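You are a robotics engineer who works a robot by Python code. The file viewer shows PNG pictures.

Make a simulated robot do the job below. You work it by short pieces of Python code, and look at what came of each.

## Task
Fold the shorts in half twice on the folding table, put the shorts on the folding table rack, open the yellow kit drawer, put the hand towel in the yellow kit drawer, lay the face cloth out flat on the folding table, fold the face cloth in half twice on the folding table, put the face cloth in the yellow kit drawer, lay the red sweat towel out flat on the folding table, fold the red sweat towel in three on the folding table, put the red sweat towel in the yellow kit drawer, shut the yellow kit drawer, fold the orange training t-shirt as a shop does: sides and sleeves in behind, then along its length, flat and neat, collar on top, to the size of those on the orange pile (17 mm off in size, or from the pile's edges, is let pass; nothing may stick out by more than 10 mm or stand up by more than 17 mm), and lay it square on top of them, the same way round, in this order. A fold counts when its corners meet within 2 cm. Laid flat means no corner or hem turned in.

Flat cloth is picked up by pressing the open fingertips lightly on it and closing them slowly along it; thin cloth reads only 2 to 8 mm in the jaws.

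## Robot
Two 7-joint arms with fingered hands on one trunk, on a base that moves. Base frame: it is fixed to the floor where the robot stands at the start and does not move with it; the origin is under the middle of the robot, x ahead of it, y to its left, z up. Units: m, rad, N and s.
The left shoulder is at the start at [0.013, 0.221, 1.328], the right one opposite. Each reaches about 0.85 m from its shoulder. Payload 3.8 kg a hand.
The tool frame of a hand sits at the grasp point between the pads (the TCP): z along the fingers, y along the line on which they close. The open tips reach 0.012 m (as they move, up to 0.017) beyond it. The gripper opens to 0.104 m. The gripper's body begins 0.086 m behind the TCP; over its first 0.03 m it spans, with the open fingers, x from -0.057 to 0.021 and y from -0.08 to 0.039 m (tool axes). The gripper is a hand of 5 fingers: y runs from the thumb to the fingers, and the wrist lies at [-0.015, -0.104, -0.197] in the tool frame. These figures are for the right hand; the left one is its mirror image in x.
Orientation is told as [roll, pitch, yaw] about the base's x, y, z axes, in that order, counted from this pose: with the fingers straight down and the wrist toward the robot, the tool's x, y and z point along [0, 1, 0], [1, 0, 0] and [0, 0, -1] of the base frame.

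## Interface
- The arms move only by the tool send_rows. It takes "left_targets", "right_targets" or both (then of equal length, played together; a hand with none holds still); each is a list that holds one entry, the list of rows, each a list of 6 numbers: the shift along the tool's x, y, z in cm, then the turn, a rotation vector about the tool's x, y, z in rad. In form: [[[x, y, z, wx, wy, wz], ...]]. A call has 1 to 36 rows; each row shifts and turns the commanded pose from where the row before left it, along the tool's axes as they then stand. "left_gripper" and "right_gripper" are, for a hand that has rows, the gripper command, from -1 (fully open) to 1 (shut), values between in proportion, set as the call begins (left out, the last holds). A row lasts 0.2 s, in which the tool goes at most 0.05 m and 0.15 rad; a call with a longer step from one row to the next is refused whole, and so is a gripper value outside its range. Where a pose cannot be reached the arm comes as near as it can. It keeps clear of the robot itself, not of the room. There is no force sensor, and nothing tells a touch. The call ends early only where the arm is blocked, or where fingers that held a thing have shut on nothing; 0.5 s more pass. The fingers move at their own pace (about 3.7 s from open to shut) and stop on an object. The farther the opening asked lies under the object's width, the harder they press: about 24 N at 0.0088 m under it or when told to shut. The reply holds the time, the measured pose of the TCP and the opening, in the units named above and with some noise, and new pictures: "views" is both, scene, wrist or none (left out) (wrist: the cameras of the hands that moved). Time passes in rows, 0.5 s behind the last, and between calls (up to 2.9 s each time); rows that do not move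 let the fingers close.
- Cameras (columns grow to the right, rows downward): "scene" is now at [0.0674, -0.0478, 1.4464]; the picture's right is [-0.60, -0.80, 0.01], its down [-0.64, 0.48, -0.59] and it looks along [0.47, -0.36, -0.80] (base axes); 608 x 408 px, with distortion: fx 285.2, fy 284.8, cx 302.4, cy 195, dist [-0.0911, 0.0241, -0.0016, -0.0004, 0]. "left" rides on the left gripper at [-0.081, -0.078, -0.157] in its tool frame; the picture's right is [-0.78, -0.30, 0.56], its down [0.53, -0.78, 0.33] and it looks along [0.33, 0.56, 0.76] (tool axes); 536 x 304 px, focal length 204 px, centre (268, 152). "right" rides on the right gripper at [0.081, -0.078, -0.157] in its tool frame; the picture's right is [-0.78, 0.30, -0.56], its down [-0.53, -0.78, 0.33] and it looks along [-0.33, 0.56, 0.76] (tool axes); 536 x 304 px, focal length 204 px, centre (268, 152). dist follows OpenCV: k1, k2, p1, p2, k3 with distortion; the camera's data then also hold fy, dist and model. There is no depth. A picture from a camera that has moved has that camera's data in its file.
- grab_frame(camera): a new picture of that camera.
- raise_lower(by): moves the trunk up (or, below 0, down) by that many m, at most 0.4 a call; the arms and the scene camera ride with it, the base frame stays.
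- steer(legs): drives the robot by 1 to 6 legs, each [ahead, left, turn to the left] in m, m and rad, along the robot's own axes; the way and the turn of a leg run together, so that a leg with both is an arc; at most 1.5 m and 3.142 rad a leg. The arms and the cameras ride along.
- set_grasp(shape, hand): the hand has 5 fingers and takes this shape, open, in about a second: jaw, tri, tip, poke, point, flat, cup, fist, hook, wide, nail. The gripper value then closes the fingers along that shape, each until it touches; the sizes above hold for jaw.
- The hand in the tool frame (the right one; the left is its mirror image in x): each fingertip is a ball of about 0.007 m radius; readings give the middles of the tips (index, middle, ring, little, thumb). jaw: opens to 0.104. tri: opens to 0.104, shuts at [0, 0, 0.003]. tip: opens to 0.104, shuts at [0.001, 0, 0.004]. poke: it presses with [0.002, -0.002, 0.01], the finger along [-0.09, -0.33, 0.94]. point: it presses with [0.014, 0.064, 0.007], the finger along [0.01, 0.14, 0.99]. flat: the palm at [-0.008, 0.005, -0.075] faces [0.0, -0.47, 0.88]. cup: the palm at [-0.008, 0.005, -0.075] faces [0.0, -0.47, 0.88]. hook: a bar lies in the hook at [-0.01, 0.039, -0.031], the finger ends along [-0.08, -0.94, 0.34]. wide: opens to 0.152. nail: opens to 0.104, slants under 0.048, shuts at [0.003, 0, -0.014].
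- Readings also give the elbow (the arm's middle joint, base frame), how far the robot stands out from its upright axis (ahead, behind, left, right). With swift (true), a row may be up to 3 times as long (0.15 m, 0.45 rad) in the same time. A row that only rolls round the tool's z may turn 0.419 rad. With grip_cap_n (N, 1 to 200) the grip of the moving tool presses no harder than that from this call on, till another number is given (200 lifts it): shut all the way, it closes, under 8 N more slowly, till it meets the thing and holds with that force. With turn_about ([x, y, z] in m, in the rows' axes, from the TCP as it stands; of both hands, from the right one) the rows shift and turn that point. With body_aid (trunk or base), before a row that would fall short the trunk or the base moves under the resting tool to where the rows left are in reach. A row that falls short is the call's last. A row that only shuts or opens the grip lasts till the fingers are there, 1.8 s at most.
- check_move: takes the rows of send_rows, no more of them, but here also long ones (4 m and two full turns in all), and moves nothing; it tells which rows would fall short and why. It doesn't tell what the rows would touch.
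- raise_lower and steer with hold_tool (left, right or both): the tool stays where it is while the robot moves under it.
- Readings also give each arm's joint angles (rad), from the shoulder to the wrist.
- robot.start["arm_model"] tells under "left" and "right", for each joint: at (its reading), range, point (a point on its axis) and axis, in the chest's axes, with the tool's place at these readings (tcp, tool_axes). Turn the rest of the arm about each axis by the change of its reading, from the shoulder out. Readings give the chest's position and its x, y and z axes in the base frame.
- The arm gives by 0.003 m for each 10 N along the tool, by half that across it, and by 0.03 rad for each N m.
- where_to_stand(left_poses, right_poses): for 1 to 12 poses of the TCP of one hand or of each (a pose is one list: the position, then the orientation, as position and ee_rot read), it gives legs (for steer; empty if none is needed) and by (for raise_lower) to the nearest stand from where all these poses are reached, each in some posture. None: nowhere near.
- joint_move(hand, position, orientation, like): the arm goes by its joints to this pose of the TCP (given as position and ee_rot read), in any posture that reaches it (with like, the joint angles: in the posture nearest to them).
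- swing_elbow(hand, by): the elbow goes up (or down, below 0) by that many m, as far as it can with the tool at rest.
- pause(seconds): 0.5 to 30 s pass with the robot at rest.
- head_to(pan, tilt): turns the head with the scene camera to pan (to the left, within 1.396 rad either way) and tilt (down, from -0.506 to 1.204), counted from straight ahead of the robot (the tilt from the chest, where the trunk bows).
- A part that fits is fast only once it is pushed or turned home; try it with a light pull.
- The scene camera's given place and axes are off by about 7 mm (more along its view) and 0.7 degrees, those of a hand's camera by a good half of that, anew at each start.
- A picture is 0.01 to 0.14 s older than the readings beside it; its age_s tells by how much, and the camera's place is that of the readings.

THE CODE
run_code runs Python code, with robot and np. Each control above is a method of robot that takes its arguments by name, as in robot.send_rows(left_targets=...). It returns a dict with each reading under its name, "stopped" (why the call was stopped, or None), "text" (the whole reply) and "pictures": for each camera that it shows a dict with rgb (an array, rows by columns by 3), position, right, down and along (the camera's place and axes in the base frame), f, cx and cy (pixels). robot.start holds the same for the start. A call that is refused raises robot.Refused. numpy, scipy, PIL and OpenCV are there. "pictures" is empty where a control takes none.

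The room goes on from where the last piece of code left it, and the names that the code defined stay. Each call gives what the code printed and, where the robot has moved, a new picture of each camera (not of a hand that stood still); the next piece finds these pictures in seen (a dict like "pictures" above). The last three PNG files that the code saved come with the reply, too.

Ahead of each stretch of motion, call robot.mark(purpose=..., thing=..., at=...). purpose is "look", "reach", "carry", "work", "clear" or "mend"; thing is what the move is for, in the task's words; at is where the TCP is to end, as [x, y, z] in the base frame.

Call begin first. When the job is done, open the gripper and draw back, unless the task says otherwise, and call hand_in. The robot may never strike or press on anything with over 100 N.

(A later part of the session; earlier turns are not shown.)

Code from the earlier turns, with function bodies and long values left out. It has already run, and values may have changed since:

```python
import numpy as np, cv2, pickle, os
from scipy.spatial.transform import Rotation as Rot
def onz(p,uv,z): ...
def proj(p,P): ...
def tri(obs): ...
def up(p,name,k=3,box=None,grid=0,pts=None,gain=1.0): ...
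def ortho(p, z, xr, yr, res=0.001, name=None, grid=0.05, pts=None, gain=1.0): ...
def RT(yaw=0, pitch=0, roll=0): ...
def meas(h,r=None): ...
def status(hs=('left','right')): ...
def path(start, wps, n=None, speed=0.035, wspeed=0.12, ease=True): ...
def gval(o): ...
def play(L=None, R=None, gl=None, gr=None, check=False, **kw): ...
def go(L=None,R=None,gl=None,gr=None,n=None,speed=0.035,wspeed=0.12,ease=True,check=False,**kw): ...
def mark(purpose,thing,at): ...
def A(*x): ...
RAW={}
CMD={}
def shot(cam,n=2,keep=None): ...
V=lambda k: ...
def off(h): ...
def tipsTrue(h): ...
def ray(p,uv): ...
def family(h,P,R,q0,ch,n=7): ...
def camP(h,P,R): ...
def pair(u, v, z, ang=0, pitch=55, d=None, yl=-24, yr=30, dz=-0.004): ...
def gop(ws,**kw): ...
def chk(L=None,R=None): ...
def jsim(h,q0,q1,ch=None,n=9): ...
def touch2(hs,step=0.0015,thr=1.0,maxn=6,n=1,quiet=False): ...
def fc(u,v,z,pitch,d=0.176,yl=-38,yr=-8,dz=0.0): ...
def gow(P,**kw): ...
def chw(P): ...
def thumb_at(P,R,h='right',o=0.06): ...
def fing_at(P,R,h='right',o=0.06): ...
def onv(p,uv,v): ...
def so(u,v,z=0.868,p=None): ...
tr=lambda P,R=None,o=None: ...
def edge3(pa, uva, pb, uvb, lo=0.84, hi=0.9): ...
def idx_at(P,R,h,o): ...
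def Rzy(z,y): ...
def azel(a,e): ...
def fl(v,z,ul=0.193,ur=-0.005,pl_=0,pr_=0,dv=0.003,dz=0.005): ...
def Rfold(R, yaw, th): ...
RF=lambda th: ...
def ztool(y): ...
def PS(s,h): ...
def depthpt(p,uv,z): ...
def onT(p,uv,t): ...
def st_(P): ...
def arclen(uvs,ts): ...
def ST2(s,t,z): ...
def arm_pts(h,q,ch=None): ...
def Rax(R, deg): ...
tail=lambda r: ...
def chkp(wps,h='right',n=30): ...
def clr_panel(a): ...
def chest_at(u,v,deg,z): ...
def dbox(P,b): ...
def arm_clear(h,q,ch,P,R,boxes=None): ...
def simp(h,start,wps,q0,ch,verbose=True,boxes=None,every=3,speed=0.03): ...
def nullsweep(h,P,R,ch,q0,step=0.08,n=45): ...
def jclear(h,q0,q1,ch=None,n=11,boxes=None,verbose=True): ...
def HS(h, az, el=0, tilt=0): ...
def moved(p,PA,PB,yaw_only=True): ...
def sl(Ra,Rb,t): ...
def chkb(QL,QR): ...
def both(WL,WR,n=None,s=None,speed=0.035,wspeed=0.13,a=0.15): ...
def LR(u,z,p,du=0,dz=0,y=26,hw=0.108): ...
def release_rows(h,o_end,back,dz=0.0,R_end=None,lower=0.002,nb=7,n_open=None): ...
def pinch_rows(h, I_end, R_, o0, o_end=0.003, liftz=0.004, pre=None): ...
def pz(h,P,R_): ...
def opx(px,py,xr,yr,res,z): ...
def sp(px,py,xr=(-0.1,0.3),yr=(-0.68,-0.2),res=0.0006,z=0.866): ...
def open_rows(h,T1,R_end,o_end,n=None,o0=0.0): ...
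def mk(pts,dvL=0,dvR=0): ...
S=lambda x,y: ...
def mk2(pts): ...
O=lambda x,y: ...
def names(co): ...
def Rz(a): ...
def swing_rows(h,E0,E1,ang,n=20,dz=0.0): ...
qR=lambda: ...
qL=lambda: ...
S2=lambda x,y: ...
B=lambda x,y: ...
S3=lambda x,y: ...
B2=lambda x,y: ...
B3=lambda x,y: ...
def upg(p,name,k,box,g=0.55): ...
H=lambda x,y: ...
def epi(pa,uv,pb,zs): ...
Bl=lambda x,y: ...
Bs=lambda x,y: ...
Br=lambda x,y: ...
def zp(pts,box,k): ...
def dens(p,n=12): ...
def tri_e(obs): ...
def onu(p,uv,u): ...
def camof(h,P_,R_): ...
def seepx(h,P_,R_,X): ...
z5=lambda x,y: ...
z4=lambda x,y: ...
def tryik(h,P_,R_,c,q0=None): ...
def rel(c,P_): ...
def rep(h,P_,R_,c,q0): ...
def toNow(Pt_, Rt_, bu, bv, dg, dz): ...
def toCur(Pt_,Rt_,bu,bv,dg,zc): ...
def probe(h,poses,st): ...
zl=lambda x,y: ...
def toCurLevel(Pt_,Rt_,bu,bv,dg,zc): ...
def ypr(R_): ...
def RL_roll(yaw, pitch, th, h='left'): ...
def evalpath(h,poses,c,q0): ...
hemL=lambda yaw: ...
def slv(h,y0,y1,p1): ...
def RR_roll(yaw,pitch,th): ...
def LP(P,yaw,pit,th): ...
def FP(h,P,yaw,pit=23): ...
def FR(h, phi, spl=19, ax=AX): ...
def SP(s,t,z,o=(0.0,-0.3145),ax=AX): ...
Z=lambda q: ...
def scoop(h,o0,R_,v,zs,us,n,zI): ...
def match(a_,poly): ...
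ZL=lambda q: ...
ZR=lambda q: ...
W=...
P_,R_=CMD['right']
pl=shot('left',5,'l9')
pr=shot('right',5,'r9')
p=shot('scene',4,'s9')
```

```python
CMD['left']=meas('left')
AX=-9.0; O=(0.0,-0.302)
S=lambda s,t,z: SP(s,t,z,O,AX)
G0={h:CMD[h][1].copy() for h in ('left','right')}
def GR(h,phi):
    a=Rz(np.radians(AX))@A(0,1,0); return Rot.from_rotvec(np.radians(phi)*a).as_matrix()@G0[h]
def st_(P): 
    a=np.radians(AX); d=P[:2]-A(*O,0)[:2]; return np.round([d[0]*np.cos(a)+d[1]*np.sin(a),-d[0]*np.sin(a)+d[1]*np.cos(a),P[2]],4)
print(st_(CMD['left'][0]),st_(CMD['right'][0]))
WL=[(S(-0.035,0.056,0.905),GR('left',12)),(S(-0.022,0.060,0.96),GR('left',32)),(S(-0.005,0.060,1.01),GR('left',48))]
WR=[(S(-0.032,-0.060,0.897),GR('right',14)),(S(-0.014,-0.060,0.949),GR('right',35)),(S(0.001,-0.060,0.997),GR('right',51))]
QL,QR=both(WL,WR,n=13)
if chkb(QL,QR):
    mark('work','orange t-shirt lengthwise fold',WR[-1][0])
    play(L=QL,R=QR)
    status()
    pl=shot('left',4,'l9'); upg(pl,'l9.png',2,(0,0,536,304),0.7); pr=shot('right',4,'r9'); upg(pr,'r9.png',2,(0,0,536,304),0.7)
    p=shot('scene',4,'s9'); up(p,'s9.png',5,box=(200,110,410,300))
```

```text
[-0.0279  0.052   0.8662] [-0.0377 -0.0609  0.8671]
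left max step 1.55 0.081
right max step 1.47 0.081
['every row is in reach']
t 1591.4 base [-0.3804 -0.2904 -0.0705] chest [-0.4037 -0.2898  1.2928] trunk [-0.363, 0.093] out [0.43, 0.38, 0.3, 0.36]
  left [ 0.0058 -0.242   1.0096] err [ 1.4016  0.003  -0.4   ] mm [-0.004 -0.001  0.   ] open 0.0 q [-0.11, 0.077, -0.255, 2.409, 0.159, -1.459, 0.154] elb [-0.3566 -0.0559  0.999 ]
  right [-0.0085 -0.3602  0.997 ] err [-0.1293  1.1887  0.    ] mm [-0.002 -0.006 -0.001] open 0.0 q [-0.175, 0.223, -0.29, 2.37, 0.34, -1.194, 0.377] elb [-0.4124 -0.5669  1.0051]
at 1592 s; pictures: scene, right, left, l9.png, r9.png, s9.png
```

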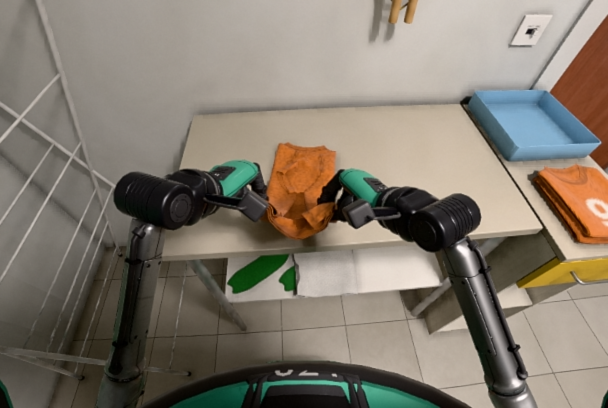

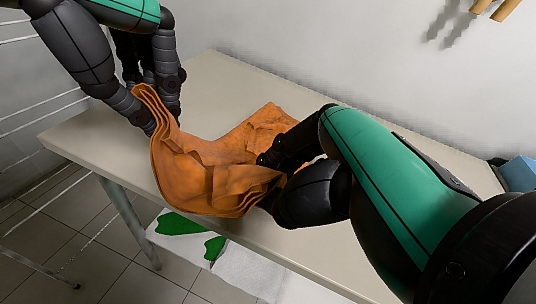

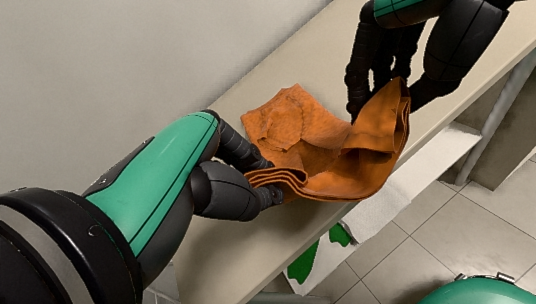

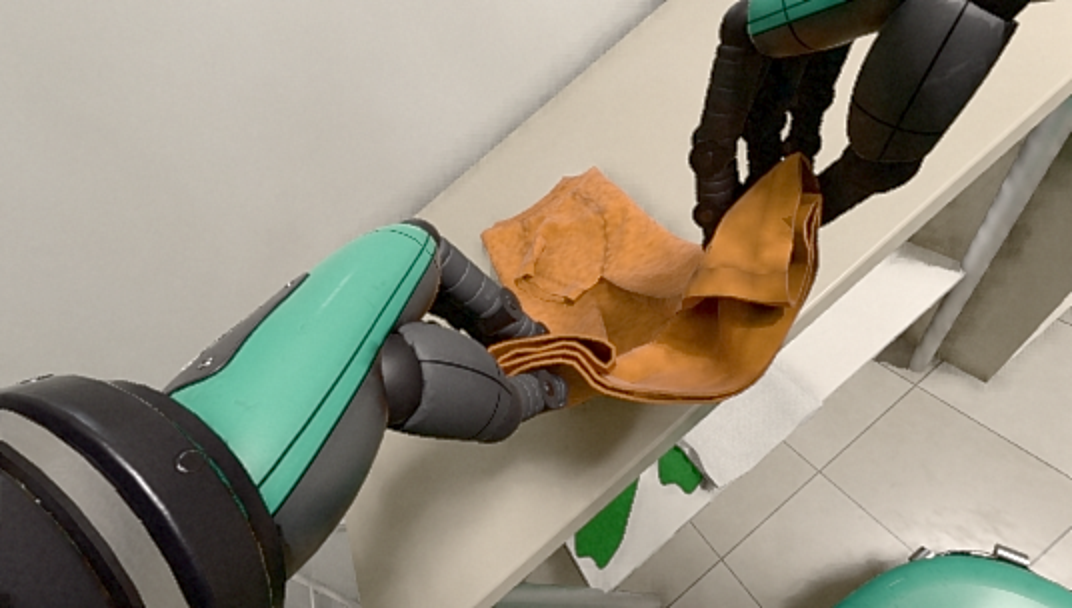

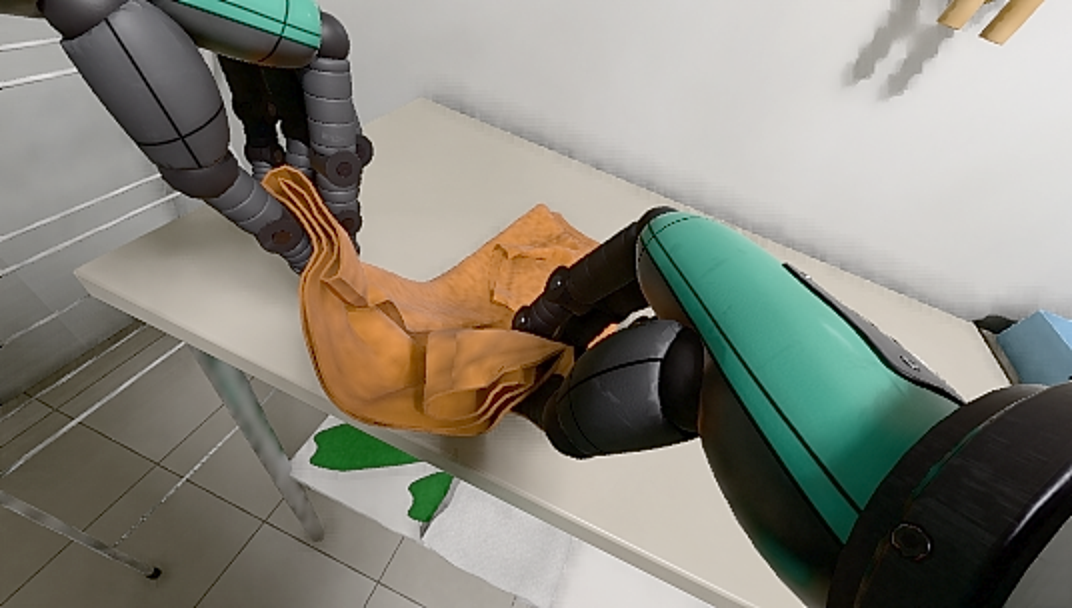

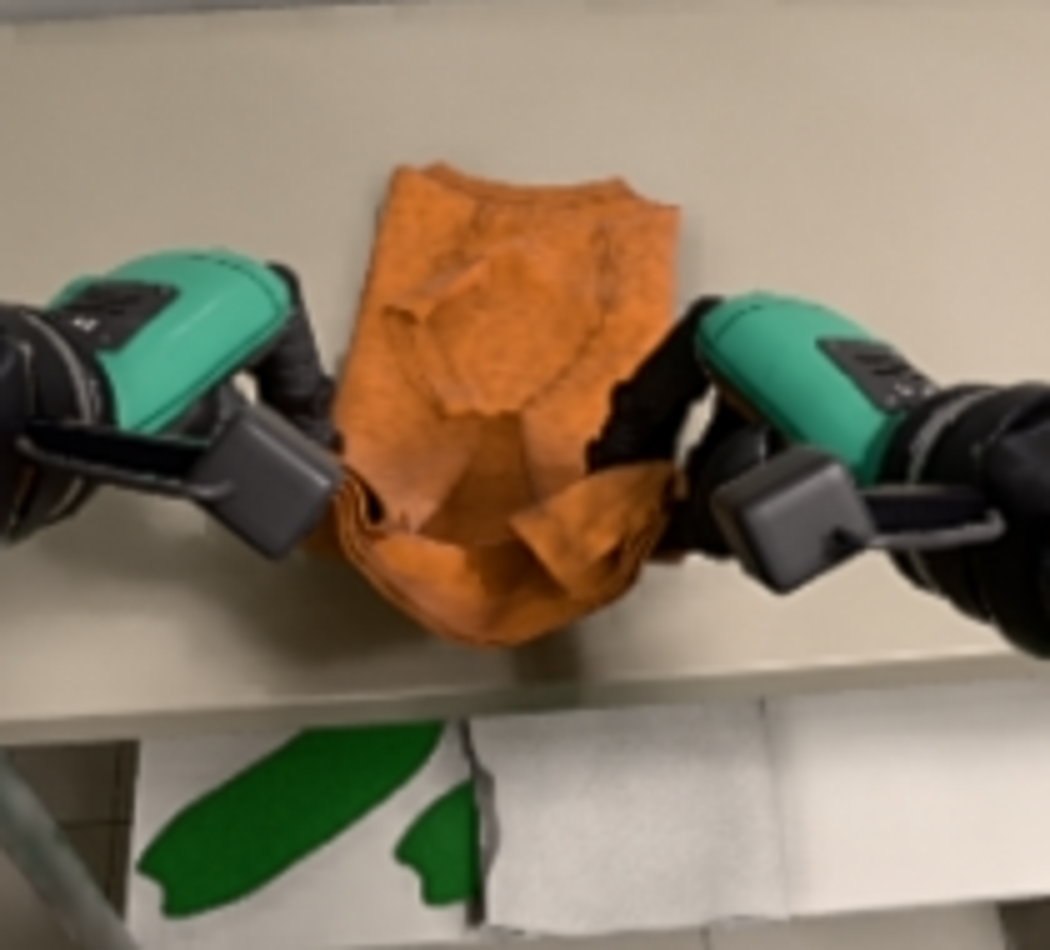

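```python
pl=shot('left',5,'l9'); pr=shot('right',5,'r9'); p=shot('scene',5,'s9')
bl=(230,60,430,220); br=(115,70,315,230); bs=(250,185,350,250)
upg(pl,'l9.png',5,bl,0.7); upg(pr,'r9.png',5,br,0.7); upg(p,'s9.png',10,bs,0.7)
for n,q in [('L sh',(397,168)),('L collar',(440,162)),('R collar',(620,177)),('R sh',(680,207))]:
    X=onz(p,zp([q],(200,110),5)[0],0.865); print(n,np.round(X,4),st_(X))
for h in ('left','right'): print(np.round(tipsTrue(h),4))
```

```text
L sh [ 0.3323 -0.2741  0.865 ] [0.3238 0.0795 0.865 ]
L collar [ 0.3355 -0.299   0.865 ] [0.3309 0.0555 0.865 ]
R collar [ 0.3151 -0.4008  0.865 ] [ 0.3267 -0.0483  0.865 ]
R sh [ 0.2881 -0.4314  0.865 ] [ 0.3048 -0.0828  0.865 ]
[[ 0.0105 -0.2509  1.0058]
 [ 0.0145 -0.2343  1.0024]
 [ 0.0143 -0.2153  1.0032]
 [ 0.0192 -0.201   1.0125]
 [-0.0014 -0.2402  1.0033]]
[[-0.0002 -0.3488  1.0012]
 [ 0.0033 -0.366   0.9922]
 [-0.0008 -0.3832  0.9873]
 [ 0.0014 -0.4024  0.9928]
 [-0.0138 -0.3571  0.9978]]
at 1592 s; pictures: l9.png, r9.png, s9.png
```

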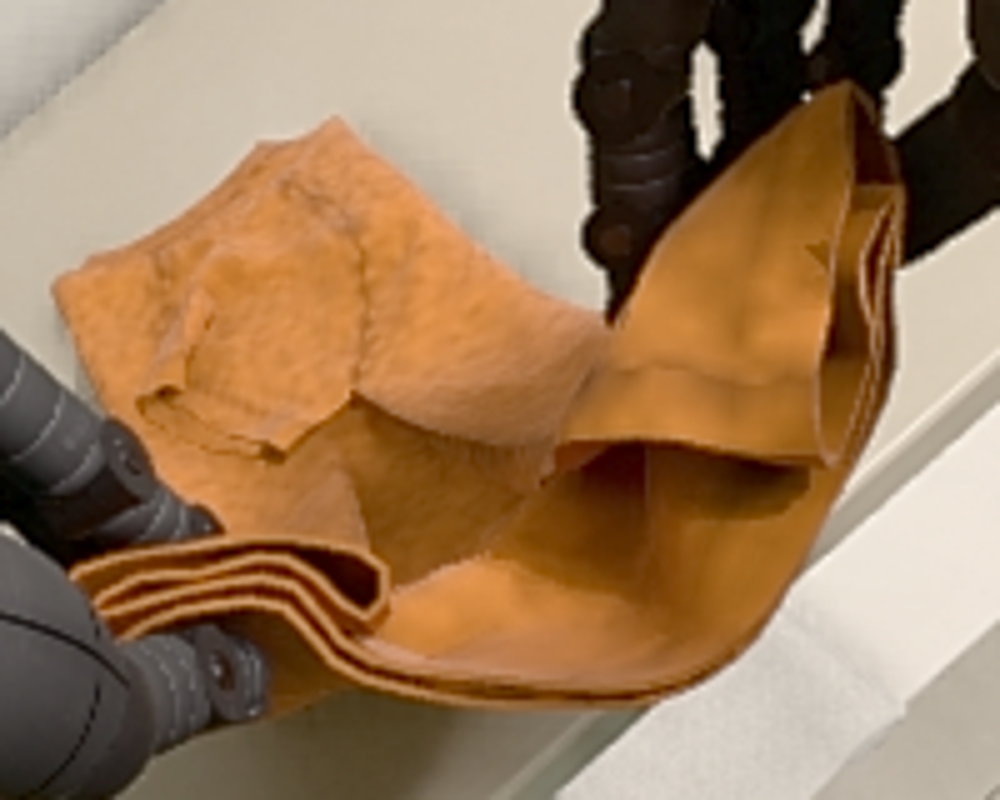

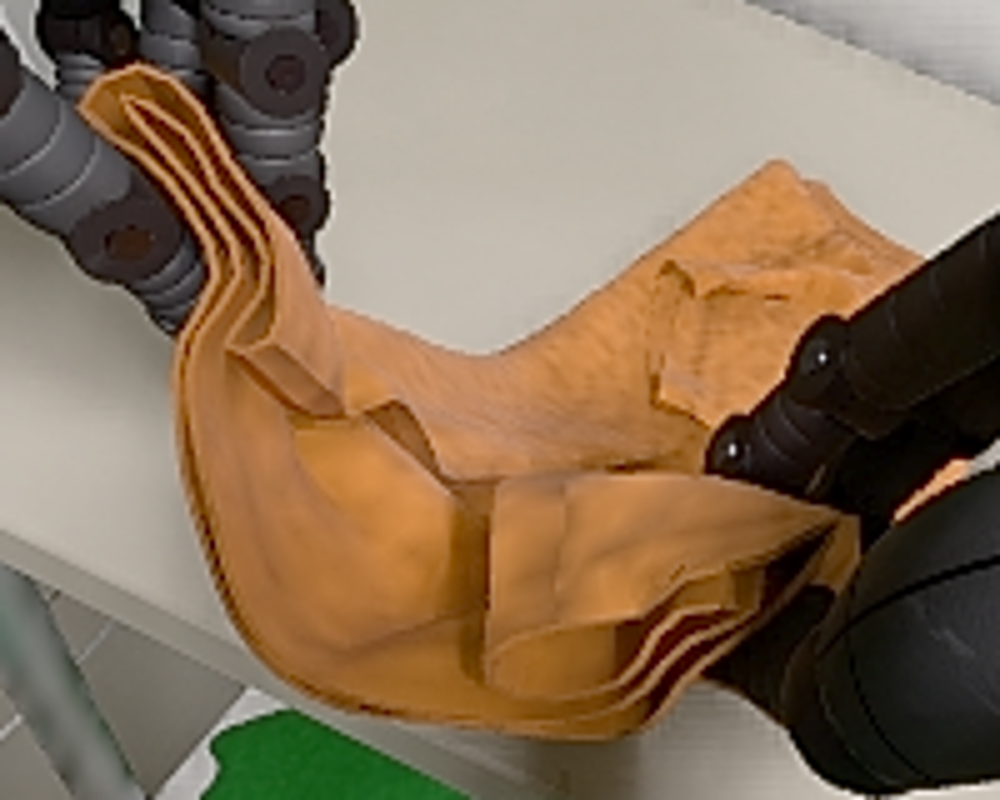

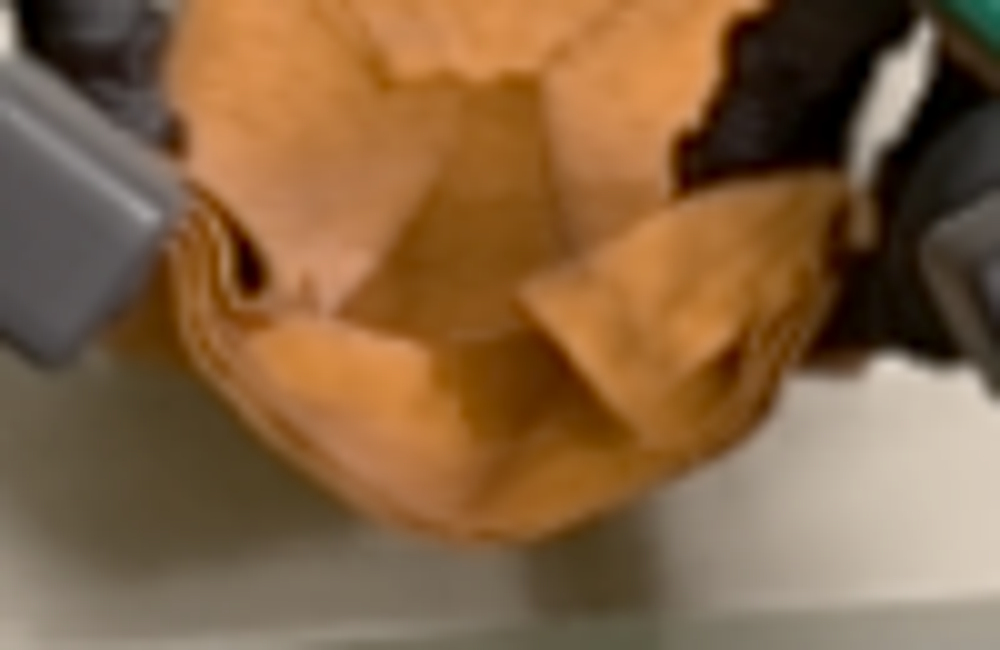

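```python
import inspect
status()
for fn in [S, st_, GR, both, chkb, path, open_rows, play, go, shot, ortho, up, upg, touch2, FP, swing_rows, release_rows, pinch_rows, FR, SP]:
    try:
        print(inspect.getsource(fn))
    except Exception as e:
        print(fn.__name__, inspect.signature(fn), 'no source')
p=shot('scene',3,'hem0')
up(p,'s.png',2)
pl=shot('left',2,'hem0L'); up(pl,'l.png',2)
pr=shot('right',2,'hem0R'); up(pr,'r.png',2)
```

```text
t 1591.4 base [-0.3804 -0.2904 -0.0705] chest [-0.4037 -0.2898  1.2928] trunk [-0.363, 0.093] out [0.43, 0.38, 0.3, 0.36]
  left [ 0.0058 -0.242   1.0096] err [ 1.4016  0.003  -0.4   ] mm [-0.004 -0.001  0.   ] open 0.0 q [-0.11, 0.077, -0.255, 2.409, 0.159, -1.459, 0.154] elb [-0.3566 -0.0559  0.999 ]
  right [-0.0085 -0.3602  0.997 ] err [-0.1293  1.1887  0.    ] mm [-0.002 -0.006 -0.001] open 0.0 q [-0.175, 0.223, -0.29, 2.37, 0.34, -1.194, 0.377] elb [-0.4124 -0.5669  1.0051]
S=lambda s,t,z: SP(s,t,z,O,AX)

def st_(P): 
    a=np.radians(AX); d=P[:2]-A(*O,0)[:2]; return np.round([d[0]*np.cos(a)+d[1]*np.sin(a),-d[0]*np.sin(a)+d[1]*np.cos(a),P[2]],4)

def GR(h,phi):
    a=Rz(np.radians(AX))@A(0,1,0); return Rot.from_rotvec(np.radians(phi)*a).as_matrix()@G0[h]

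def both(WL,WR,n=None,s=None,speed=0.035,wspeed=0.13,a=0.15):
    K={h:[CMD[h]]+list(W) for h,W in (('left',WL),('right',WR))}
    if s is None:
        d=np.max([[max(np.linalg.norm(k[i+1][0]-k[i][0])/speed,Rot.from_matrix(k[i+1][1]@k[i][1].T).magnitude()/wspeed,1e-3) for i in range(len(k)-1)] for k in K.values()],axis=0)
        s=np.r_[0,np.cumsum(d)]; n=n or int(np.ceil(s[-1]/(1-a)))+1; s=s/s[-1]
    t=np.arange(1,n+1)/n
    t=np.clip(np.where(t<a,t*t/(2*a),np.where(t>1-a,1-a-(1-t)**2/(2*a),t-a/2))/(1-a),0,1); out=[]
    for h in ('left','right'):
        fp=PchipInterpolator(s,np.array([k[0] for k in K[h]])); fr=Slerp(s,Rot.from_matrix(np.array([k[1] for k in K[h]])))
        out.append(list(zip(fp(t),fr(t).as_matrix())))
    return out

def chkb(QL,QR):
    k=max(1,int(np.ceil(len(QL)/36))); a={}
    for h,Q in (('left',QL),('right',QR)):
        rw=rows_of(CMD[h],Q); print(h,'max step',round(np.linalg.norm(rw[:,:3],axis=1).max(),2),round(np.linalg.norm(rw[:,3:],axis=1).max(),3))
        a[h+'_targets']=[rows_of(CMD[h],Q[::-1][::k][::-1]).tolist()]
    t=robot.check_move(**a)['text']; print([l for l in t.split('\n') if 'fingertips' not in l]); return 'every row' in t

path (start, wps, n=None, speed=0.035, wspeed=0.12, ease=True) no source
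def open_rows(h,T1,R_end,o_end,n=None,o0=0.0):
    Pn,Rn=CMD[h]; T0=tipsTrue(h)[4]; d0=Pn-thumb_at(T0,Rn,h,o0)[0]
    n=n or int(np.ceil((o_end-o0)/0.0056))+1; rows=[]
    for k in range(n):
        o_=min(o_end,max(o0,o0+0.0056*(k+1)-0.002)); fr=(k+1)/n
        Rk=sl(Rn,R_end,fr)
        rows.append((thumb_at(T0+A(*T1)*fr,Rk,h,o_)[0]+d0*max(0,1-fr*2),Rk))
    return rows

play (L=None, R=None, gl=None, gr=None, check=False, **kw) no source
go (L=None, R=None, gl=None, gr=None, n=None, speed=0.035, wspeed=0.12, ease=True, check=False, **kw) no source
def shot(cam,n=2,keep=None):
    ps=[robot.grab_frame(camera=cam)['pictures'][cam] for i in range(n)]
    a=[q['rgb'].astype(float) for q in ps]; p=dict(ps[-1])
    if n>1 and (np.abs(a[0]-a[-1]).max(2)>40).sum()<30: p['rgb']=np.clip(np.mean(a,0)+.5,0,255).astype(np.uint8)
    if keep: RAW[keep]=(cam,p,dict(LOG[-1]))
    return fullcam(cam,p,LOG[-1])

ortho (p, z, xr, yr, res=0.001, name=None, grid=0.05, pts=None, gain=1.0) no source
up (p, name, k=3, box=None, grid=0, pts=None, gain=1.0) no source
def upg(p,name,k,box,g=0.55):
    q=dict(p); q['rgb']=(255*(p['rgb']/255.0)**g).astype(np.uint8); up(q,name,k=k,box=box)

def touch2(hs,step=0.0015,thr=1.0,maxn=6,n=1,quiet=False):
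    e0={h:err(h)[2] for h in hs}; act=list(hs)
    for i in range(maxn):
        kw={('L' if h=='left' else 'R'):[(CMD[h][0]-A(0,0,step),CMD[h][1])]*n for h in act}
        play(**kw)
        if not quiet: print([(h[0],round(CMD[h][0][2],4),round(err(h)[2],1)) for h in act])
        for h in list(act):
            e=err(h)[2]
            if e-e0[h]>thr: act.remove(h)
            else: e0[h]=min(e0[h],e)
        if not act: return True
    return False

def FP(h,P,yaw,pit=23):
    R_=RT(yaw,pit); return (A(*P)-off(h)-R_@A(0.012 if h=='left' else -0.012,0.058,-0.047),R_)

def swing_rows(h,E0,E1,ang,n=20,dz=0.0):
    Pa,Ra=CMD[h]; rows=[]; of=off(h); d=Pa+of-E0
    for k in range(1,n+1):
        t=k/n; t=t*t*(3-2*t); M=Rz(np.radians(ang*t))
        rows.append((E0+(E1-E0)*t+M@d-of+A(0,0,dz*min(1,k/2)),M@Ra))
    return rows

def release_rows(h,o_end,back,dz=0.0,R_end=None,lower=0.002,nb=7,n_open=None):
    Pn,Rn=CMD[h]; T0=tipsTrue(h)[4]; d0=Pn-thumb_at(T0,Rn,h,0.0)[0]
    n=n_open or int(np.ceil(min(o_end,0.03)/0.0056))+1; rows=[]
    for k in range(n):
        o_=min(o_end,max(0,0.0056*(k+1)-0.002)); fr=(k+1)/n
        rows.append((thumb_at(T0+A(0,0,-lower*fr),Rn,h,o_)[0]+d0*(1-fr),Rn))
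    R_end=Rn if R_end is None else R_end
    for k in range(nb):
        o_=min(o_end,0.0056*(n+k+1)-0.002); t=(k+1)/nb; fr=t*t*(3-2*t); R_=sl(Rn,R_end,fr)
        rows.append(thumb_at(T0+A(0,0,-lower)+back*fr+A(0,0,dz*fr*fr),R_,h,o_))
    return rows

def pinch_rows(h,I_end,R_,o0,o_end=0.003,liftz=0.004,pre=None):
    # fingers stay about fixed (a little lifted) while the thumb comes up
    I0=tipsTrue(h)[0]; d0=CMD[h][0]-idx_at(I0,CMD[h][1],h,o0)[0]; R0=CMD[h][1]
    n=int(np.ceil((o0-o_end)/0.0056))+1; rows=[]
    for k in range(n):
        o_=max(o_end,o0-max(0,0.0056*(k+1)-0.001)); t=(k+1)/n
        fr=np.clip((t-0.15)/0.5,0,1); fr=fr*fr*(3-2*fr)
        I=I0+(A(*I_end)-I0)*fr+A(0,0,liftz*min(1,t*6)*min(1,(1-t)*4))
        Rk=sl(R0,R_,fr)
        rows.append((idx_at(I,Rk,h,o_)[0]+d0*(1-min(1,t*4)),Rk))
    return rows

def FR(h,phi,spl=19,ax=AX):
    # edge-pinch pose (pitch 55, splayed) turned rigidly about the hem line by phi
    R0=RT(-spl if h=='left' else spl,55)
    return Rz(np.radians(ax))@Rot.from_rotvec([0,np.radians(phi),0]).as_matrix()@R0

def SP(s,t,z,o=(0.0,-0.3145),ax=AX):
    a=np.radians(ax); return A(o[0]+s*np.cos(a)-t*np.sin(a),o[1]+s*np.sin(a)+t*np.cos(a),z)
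at 1592 s; pictures: s.png, l.png, r.png
```

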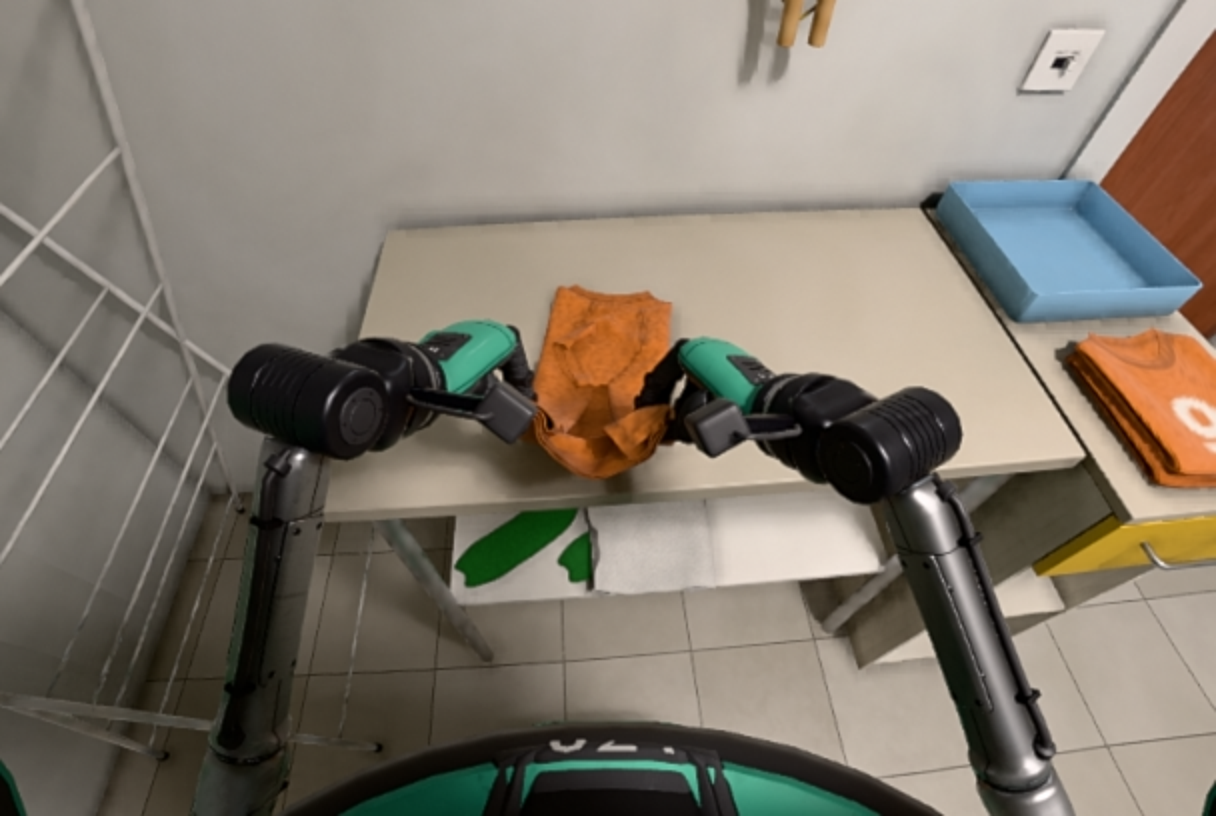

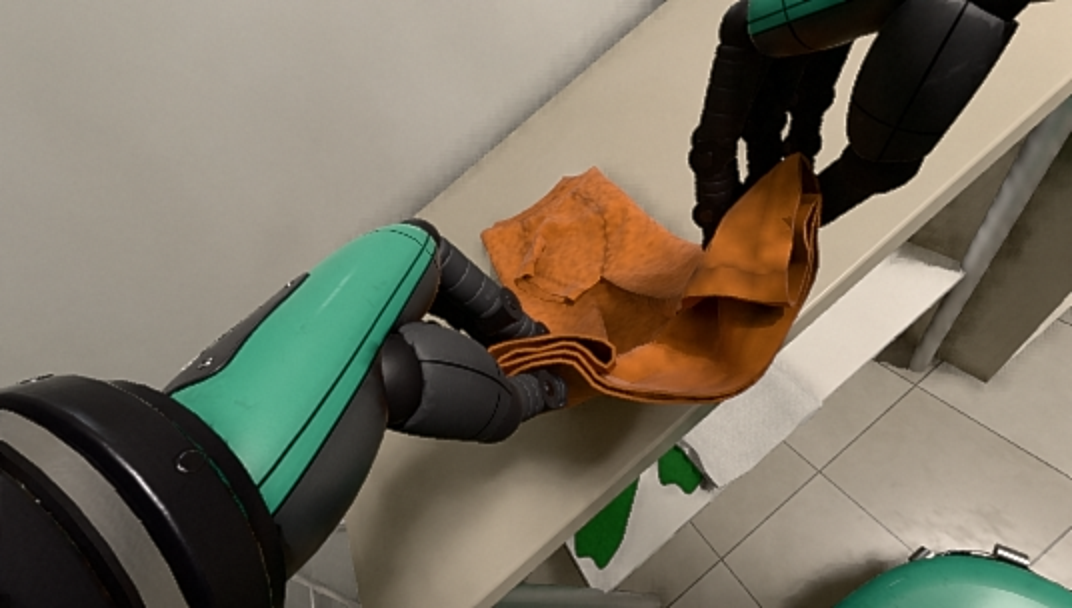

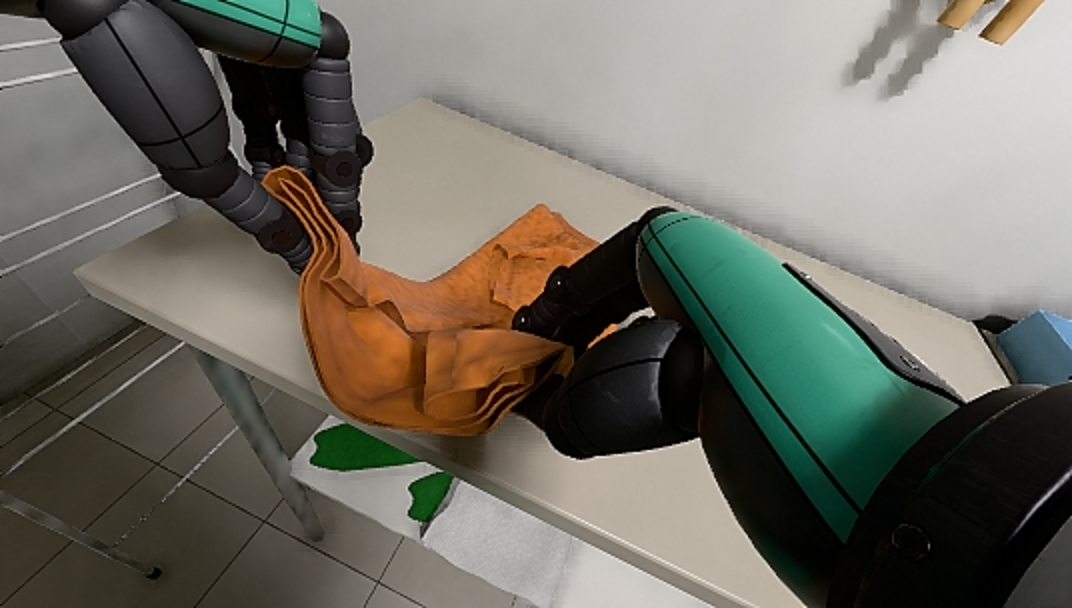

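```python
up(V('hem0'),'s.png',8,(250,130,360,250),grid=10)
up(V('hem0L'),'l.png',6,(220,65,430,215),grid=10)
up(V('hem0R'),'r.png',6,(115,70,320,230),grid=10)
for h in ('left','right'):
    print(h,ypr(CMD[h][1]),ypr(G0[h]),ypr(GR(h,72)))
    print(np.array([st_(t) for t in tipsTrue(h)]))
```

```text
left (np.float64(-18.8), array([ -7.9, -10.8,  -0.7])) (np.float64(-23.6), array([-55. ,  -0.1,  -0. ])) (np.float64(-13.5), array([ 16.4, -13.8,   2. ]))
[[ 0.0024  0.0521  1.0058]
 [ 0.0037  0.0691  1.0024]
 [ 0.0005  0.0878  1.0032]
 [ 0.0031  0.1027  1.0125]
 [-0.0111  0.0608  1.0033]]
right (np.float64(10.4), array([-10.9,  24.9,   2.4])) (np.float64(22.2), array([-58.3,   1.7,   0.9])) (np.float64(-0.4), array([11.7, 30. , -3.1]))
[[ 0.0071 -0.0462  1.0012]
 [ 0.0133 -0.0627  0.9922]
 [ 0.0119 -0.0804  0.9873]
 [ 0.0171 -0.0989  0.9928]
 [-0.005  -0.0566  0.9978]]
at 1592 s; pictures: s.png, l.png, r.png
```

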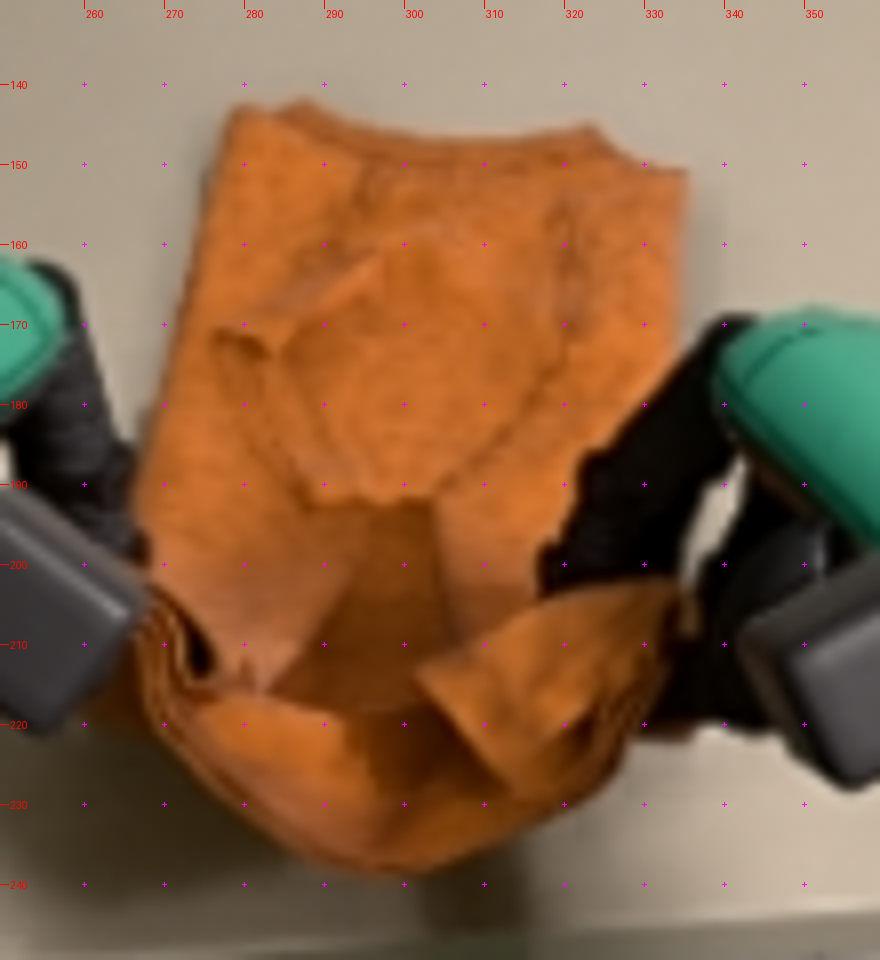

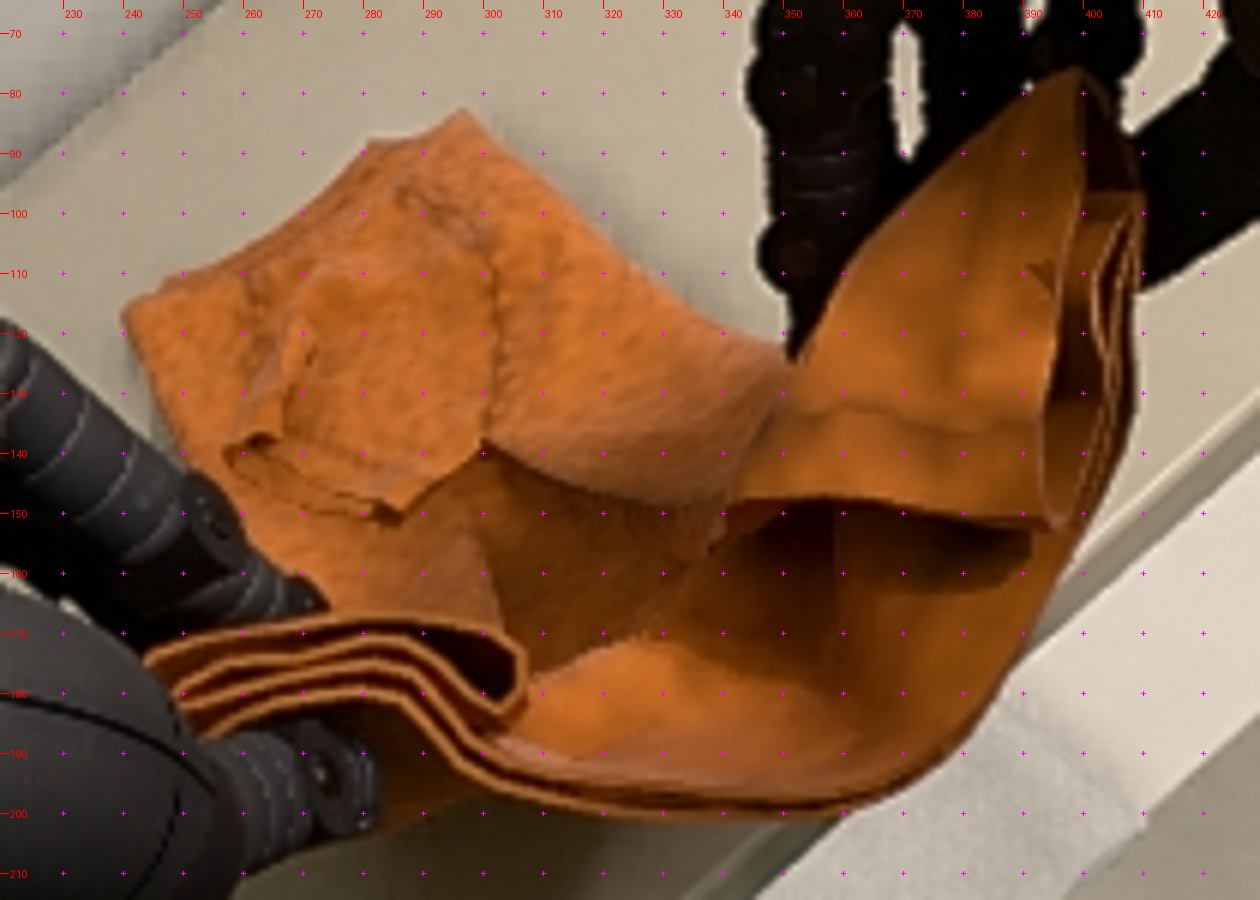

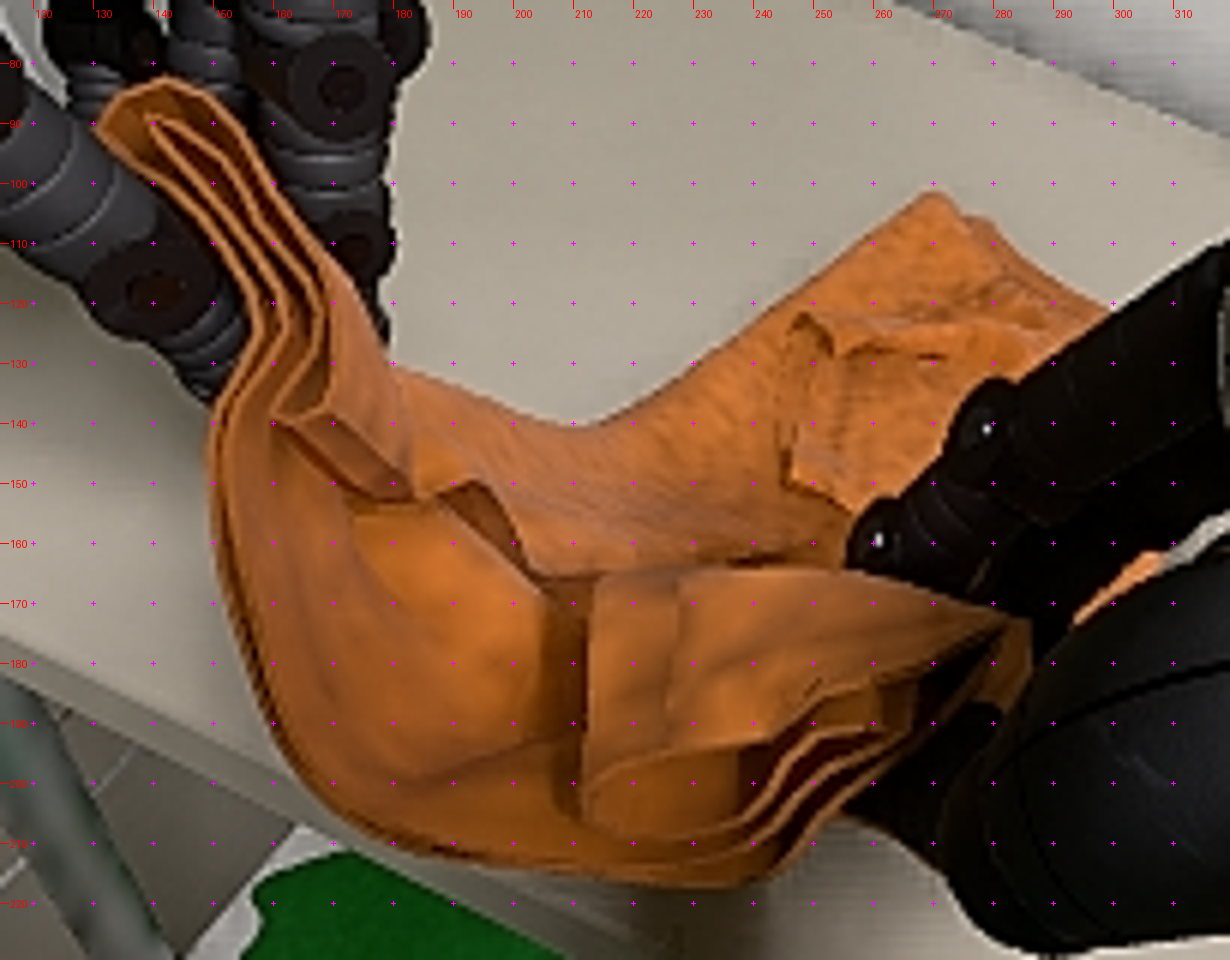

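```python
pS,pL,pR=V('hem0'),V('hem0L'),V('hem0R')
def t3(l):
    r=tri(l); return r
for nm,l in [('Rcorner',[(pS,(335,202.5)),(pL,(399,76)),(pR,(284,172.5))]),
             ('Rflap',[(pS,(314,229)),(pL,(395,152)),(pR,(212.5,205))]),
             ('Lflap',[(pS,(274.5,215)),(pL,(304,182)),(pR,(161,139))]),
             ('Lcorner',[(pS,(266.5,202)),(pR,(135,86))])]:
    r=tri(l); print(nm,r, st_(r[0]) if isinstance(r,tuple) else st_(r))
# outer hem curve in right cam and in the scene cam
cR=[(131,91),(143,101),(155,116),(157,126),(151,136),(149,150),(151,168),(157,184),(165,199),(176,209),(195,214),(215,216),(235,216),(245,211),(253,203),(262,195),(276,187)]
cS=np.array([(266,207),(267,214),(269,221),(275,228),(283,234),(290,238),(298,239),(306,237),(316,233),(324,229),(328,222),(332,214)])
cL=np.array([(255,186),(270,181),(285,181),(293,189),(302,196),(320,199.5),(340,201),(358,200.5),(370,195),(380,187),(388,175),(396,160),(403,146),(408,135),(409,115),(410,98)])
def dens(c):
    d=np.r_[0,np.cumsum(np.linalg.norm(np.diff(c,axis=0),axis=1))]; t=np.linspace(0,d[-1],300); return np.c_[np.interp(t,d,c[:,0]),np.interp(t,d,c[:,1])]
dS,dL=dens(cS),dens(cL); pts=[]
for uv in cR:
    best=None
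    for z in np.arange(0.97,1.08,0.001):
        P=onz(pR,uv,z); a=np.array(proj(pS,P)).ravel()[:2]; b=np.array(proj(pL,P)).ravel()[:2]
        e=np.linalg.norm(dS-a,axis=1).min()**2+0.3*np.linalg.norm(dL-b,axis=1).min()**2
        if best is None or e<best[0]: best=(e,P)
    pts.append(best[1]); print(uv,st_(best[1]),round(best[0],1))
pts=np.array(pts); print(np.linalg.norm(np.diff(pts,axis=0),axis=1).sum())
```

```text
Rcorner (array([-0.0194, -0.3705,  1.044 ]), [array([0.2, 0.4]), array([-0.5, -0.2]), array([ 0. , -0.6])]) [-0.0085 -0.0707  1.044 ]
Rflap (array([-0.0474, -0.334 ,  1.0121]), [array([-0. ,  0.2]), array([ 0.2, -0.1]), array([ 0.3, -0.6])]) [-0.0418 -0.039   1.0121]
Lflap (array([-0.0188, -0.2689,  1.0176]), [array([-0.5,  0.5]), array([ 0.3, -1.1]), array([ 0.3, -0.2])]) [-0.0238  0.0298  1.0176]
Lcorner (array([-0.024 , -0.2611,  1.0646]), [array([ 0. , -0.3]), array([-0.4,  0.5])]) [-0.0301  0.0366  1.0646]
(131, 91) [-0.0297  0.0427  1.058 ] 41.8
(143, 101) [-0.0217  0.0452  1.045 ] 26.6
(155, 116) [-0.0147  0.0452  1.027 ] 2.9
(157, 126) [-0.0161  0.0434  1.018 ] 0.1
(151, 136) [-0.0249  0.0408  1.014 ] 0.0
(149, 150) [-0.0332  0.0346  1.008 ] 0.1
(151, 168) [-0.0428  0.0219  1.004 ] 0.1
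(157, 184) [-0.048   0.0106  0.998 ] 0.1
(165, 199) [-0.0532 -0.0034  0.997 ] 0.0
(176, 209) [-0.054  -0.0152  0.996 ] 1.9
(195, 214) [-0.0468 -0.0267  0.99  ] 1.0
(215, 216) [-0.0402 -0.0408  0.993 ] 0.5
(235, 216) [-0.0341 -0.0546  1.    ] 0.1
(245, 211) [-0.0311 -0.06    1.01  ] 0.4
(253, 203) [-0.0282 -0.0629  1.021 ] 0.1
(262, 195) [-0.0244 -0.0659  1.03  ] 0.1
(276, 187) [-0.0147 -0.071   1.033 ] 48.6
0.21549362142660922
at 1592 s; pictures: none, as the robot has not moved
```

```python
for k in ['smS5','sbS0','s6','s7','s8','s9']:
    print(k,RAW[k][2].get('time_s',RAW[k][2].get('t')), list(RAW[k][2].keys())[:3])
ortho(V('smS5'),0.865,(-0.12,0.5),(-0.62,-0.02),0.0008,'s.png',0.05)
ortho(V('s7'),0.865,(-0.15,0.42),(-0.52,-0.12),0.0007,'l.png',0.05)
ortho(V('s9'),0.865,(-0.15,0.42),(-0.52,-0.12),0.0007,'r.png',0.05)
```

```text
smS5 None ['stopped', 'clock', 'left_position']
sbS0 None ['stopped', 'clock', 'left_position']
s6 None ['stopped', 'clock', 'left_position']
s7 None ['stopped', 'clock', 'left_position']
s8 None ['stopped', 'clock', 'left_position']
s9 None ['stopped', 'clock', 'left_position']
at 1592 s; pictures: s.png, l.png, r.png
```

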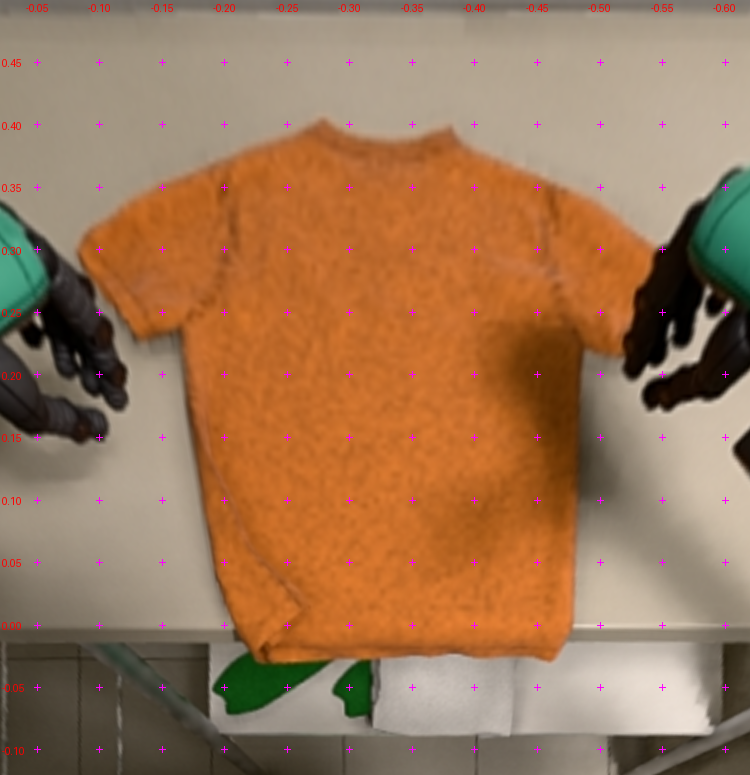

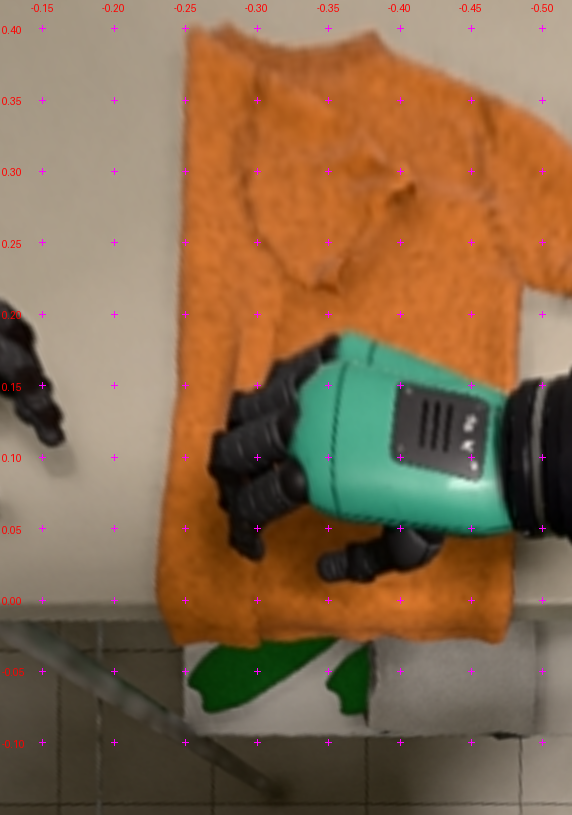

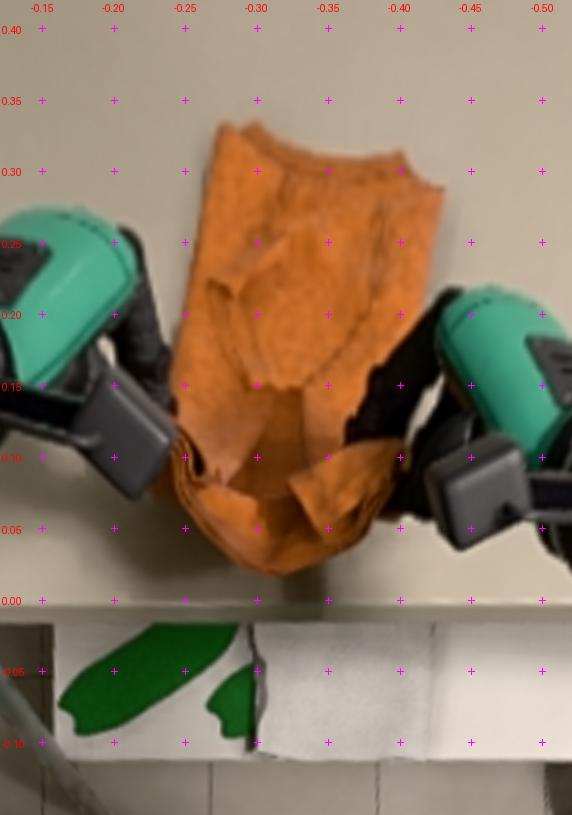

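```python
for nm,l in [('Rflap knee',[(pS,(301.5,213)),(pL,(341,149)),(pR,(213,166))]),
             ('Lflap a',[(pS,(281,216)),(pR,(183,152))]),
             ('Lflap b',[(pL,(307,178)),(pR,(183,152))]),
             ]:
    r=tri(l); print(nm,r[1], st_(r[0]))
for z in (1.06,1.05,1.04,1.03,1.02):
    P=onz(pR,(135,86),z); print(z,st_(P),proj(pL,P),proj(pS,P))
print(np.round(pR['position'],3) if 'position' in pR else pR.keys())
upg(pS,'s.png',10,(255,175,345,245),0.7)
upg(pL,'l.png',8,(280,70,420,210),0.6)
upg(pR,'r.png',7,(120,75,300,225),0.7)
```

```text
Rflap knee [array([-0.9,  1.1]), array([ 0.7, -0.9]), array([ 1.7, -1.4])] [-0.0093 -0.0139  1.0056]
Lflap a [array([0. , 0.1]), array([ 0.1, -0.2])] [-0.0111  0.0208  0.9976]
Lflap b [array([0.2, 0.2]), array([ 0.2, -0.2])] [-0.006   0.0266  0.9891]
1.06 [-0.0258  0.0433  1.06  ] [269.2456 167.2602] [263.0829 200.9681]
1.05 [-0.0175  0.0573  1.05  ] [255.3788 176.3171] [256.139  199.9726]
1.04 [-0.0092  0.0712  1.04  ] [243.8914 183.8199] [249.6097 199.0348]
1.03 [-0.001   0.0852  1.03  ] [234.2193 190.1371] [243.4606 198.1502]
1.02 [0.0073 0.0992 1.02  ] [225.9637 195.529 ] [237.6607 197.3146]
[-0.112 -0.367  1.15 ]
at 1592 s; pictures: s.png, l.png, r.png
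```

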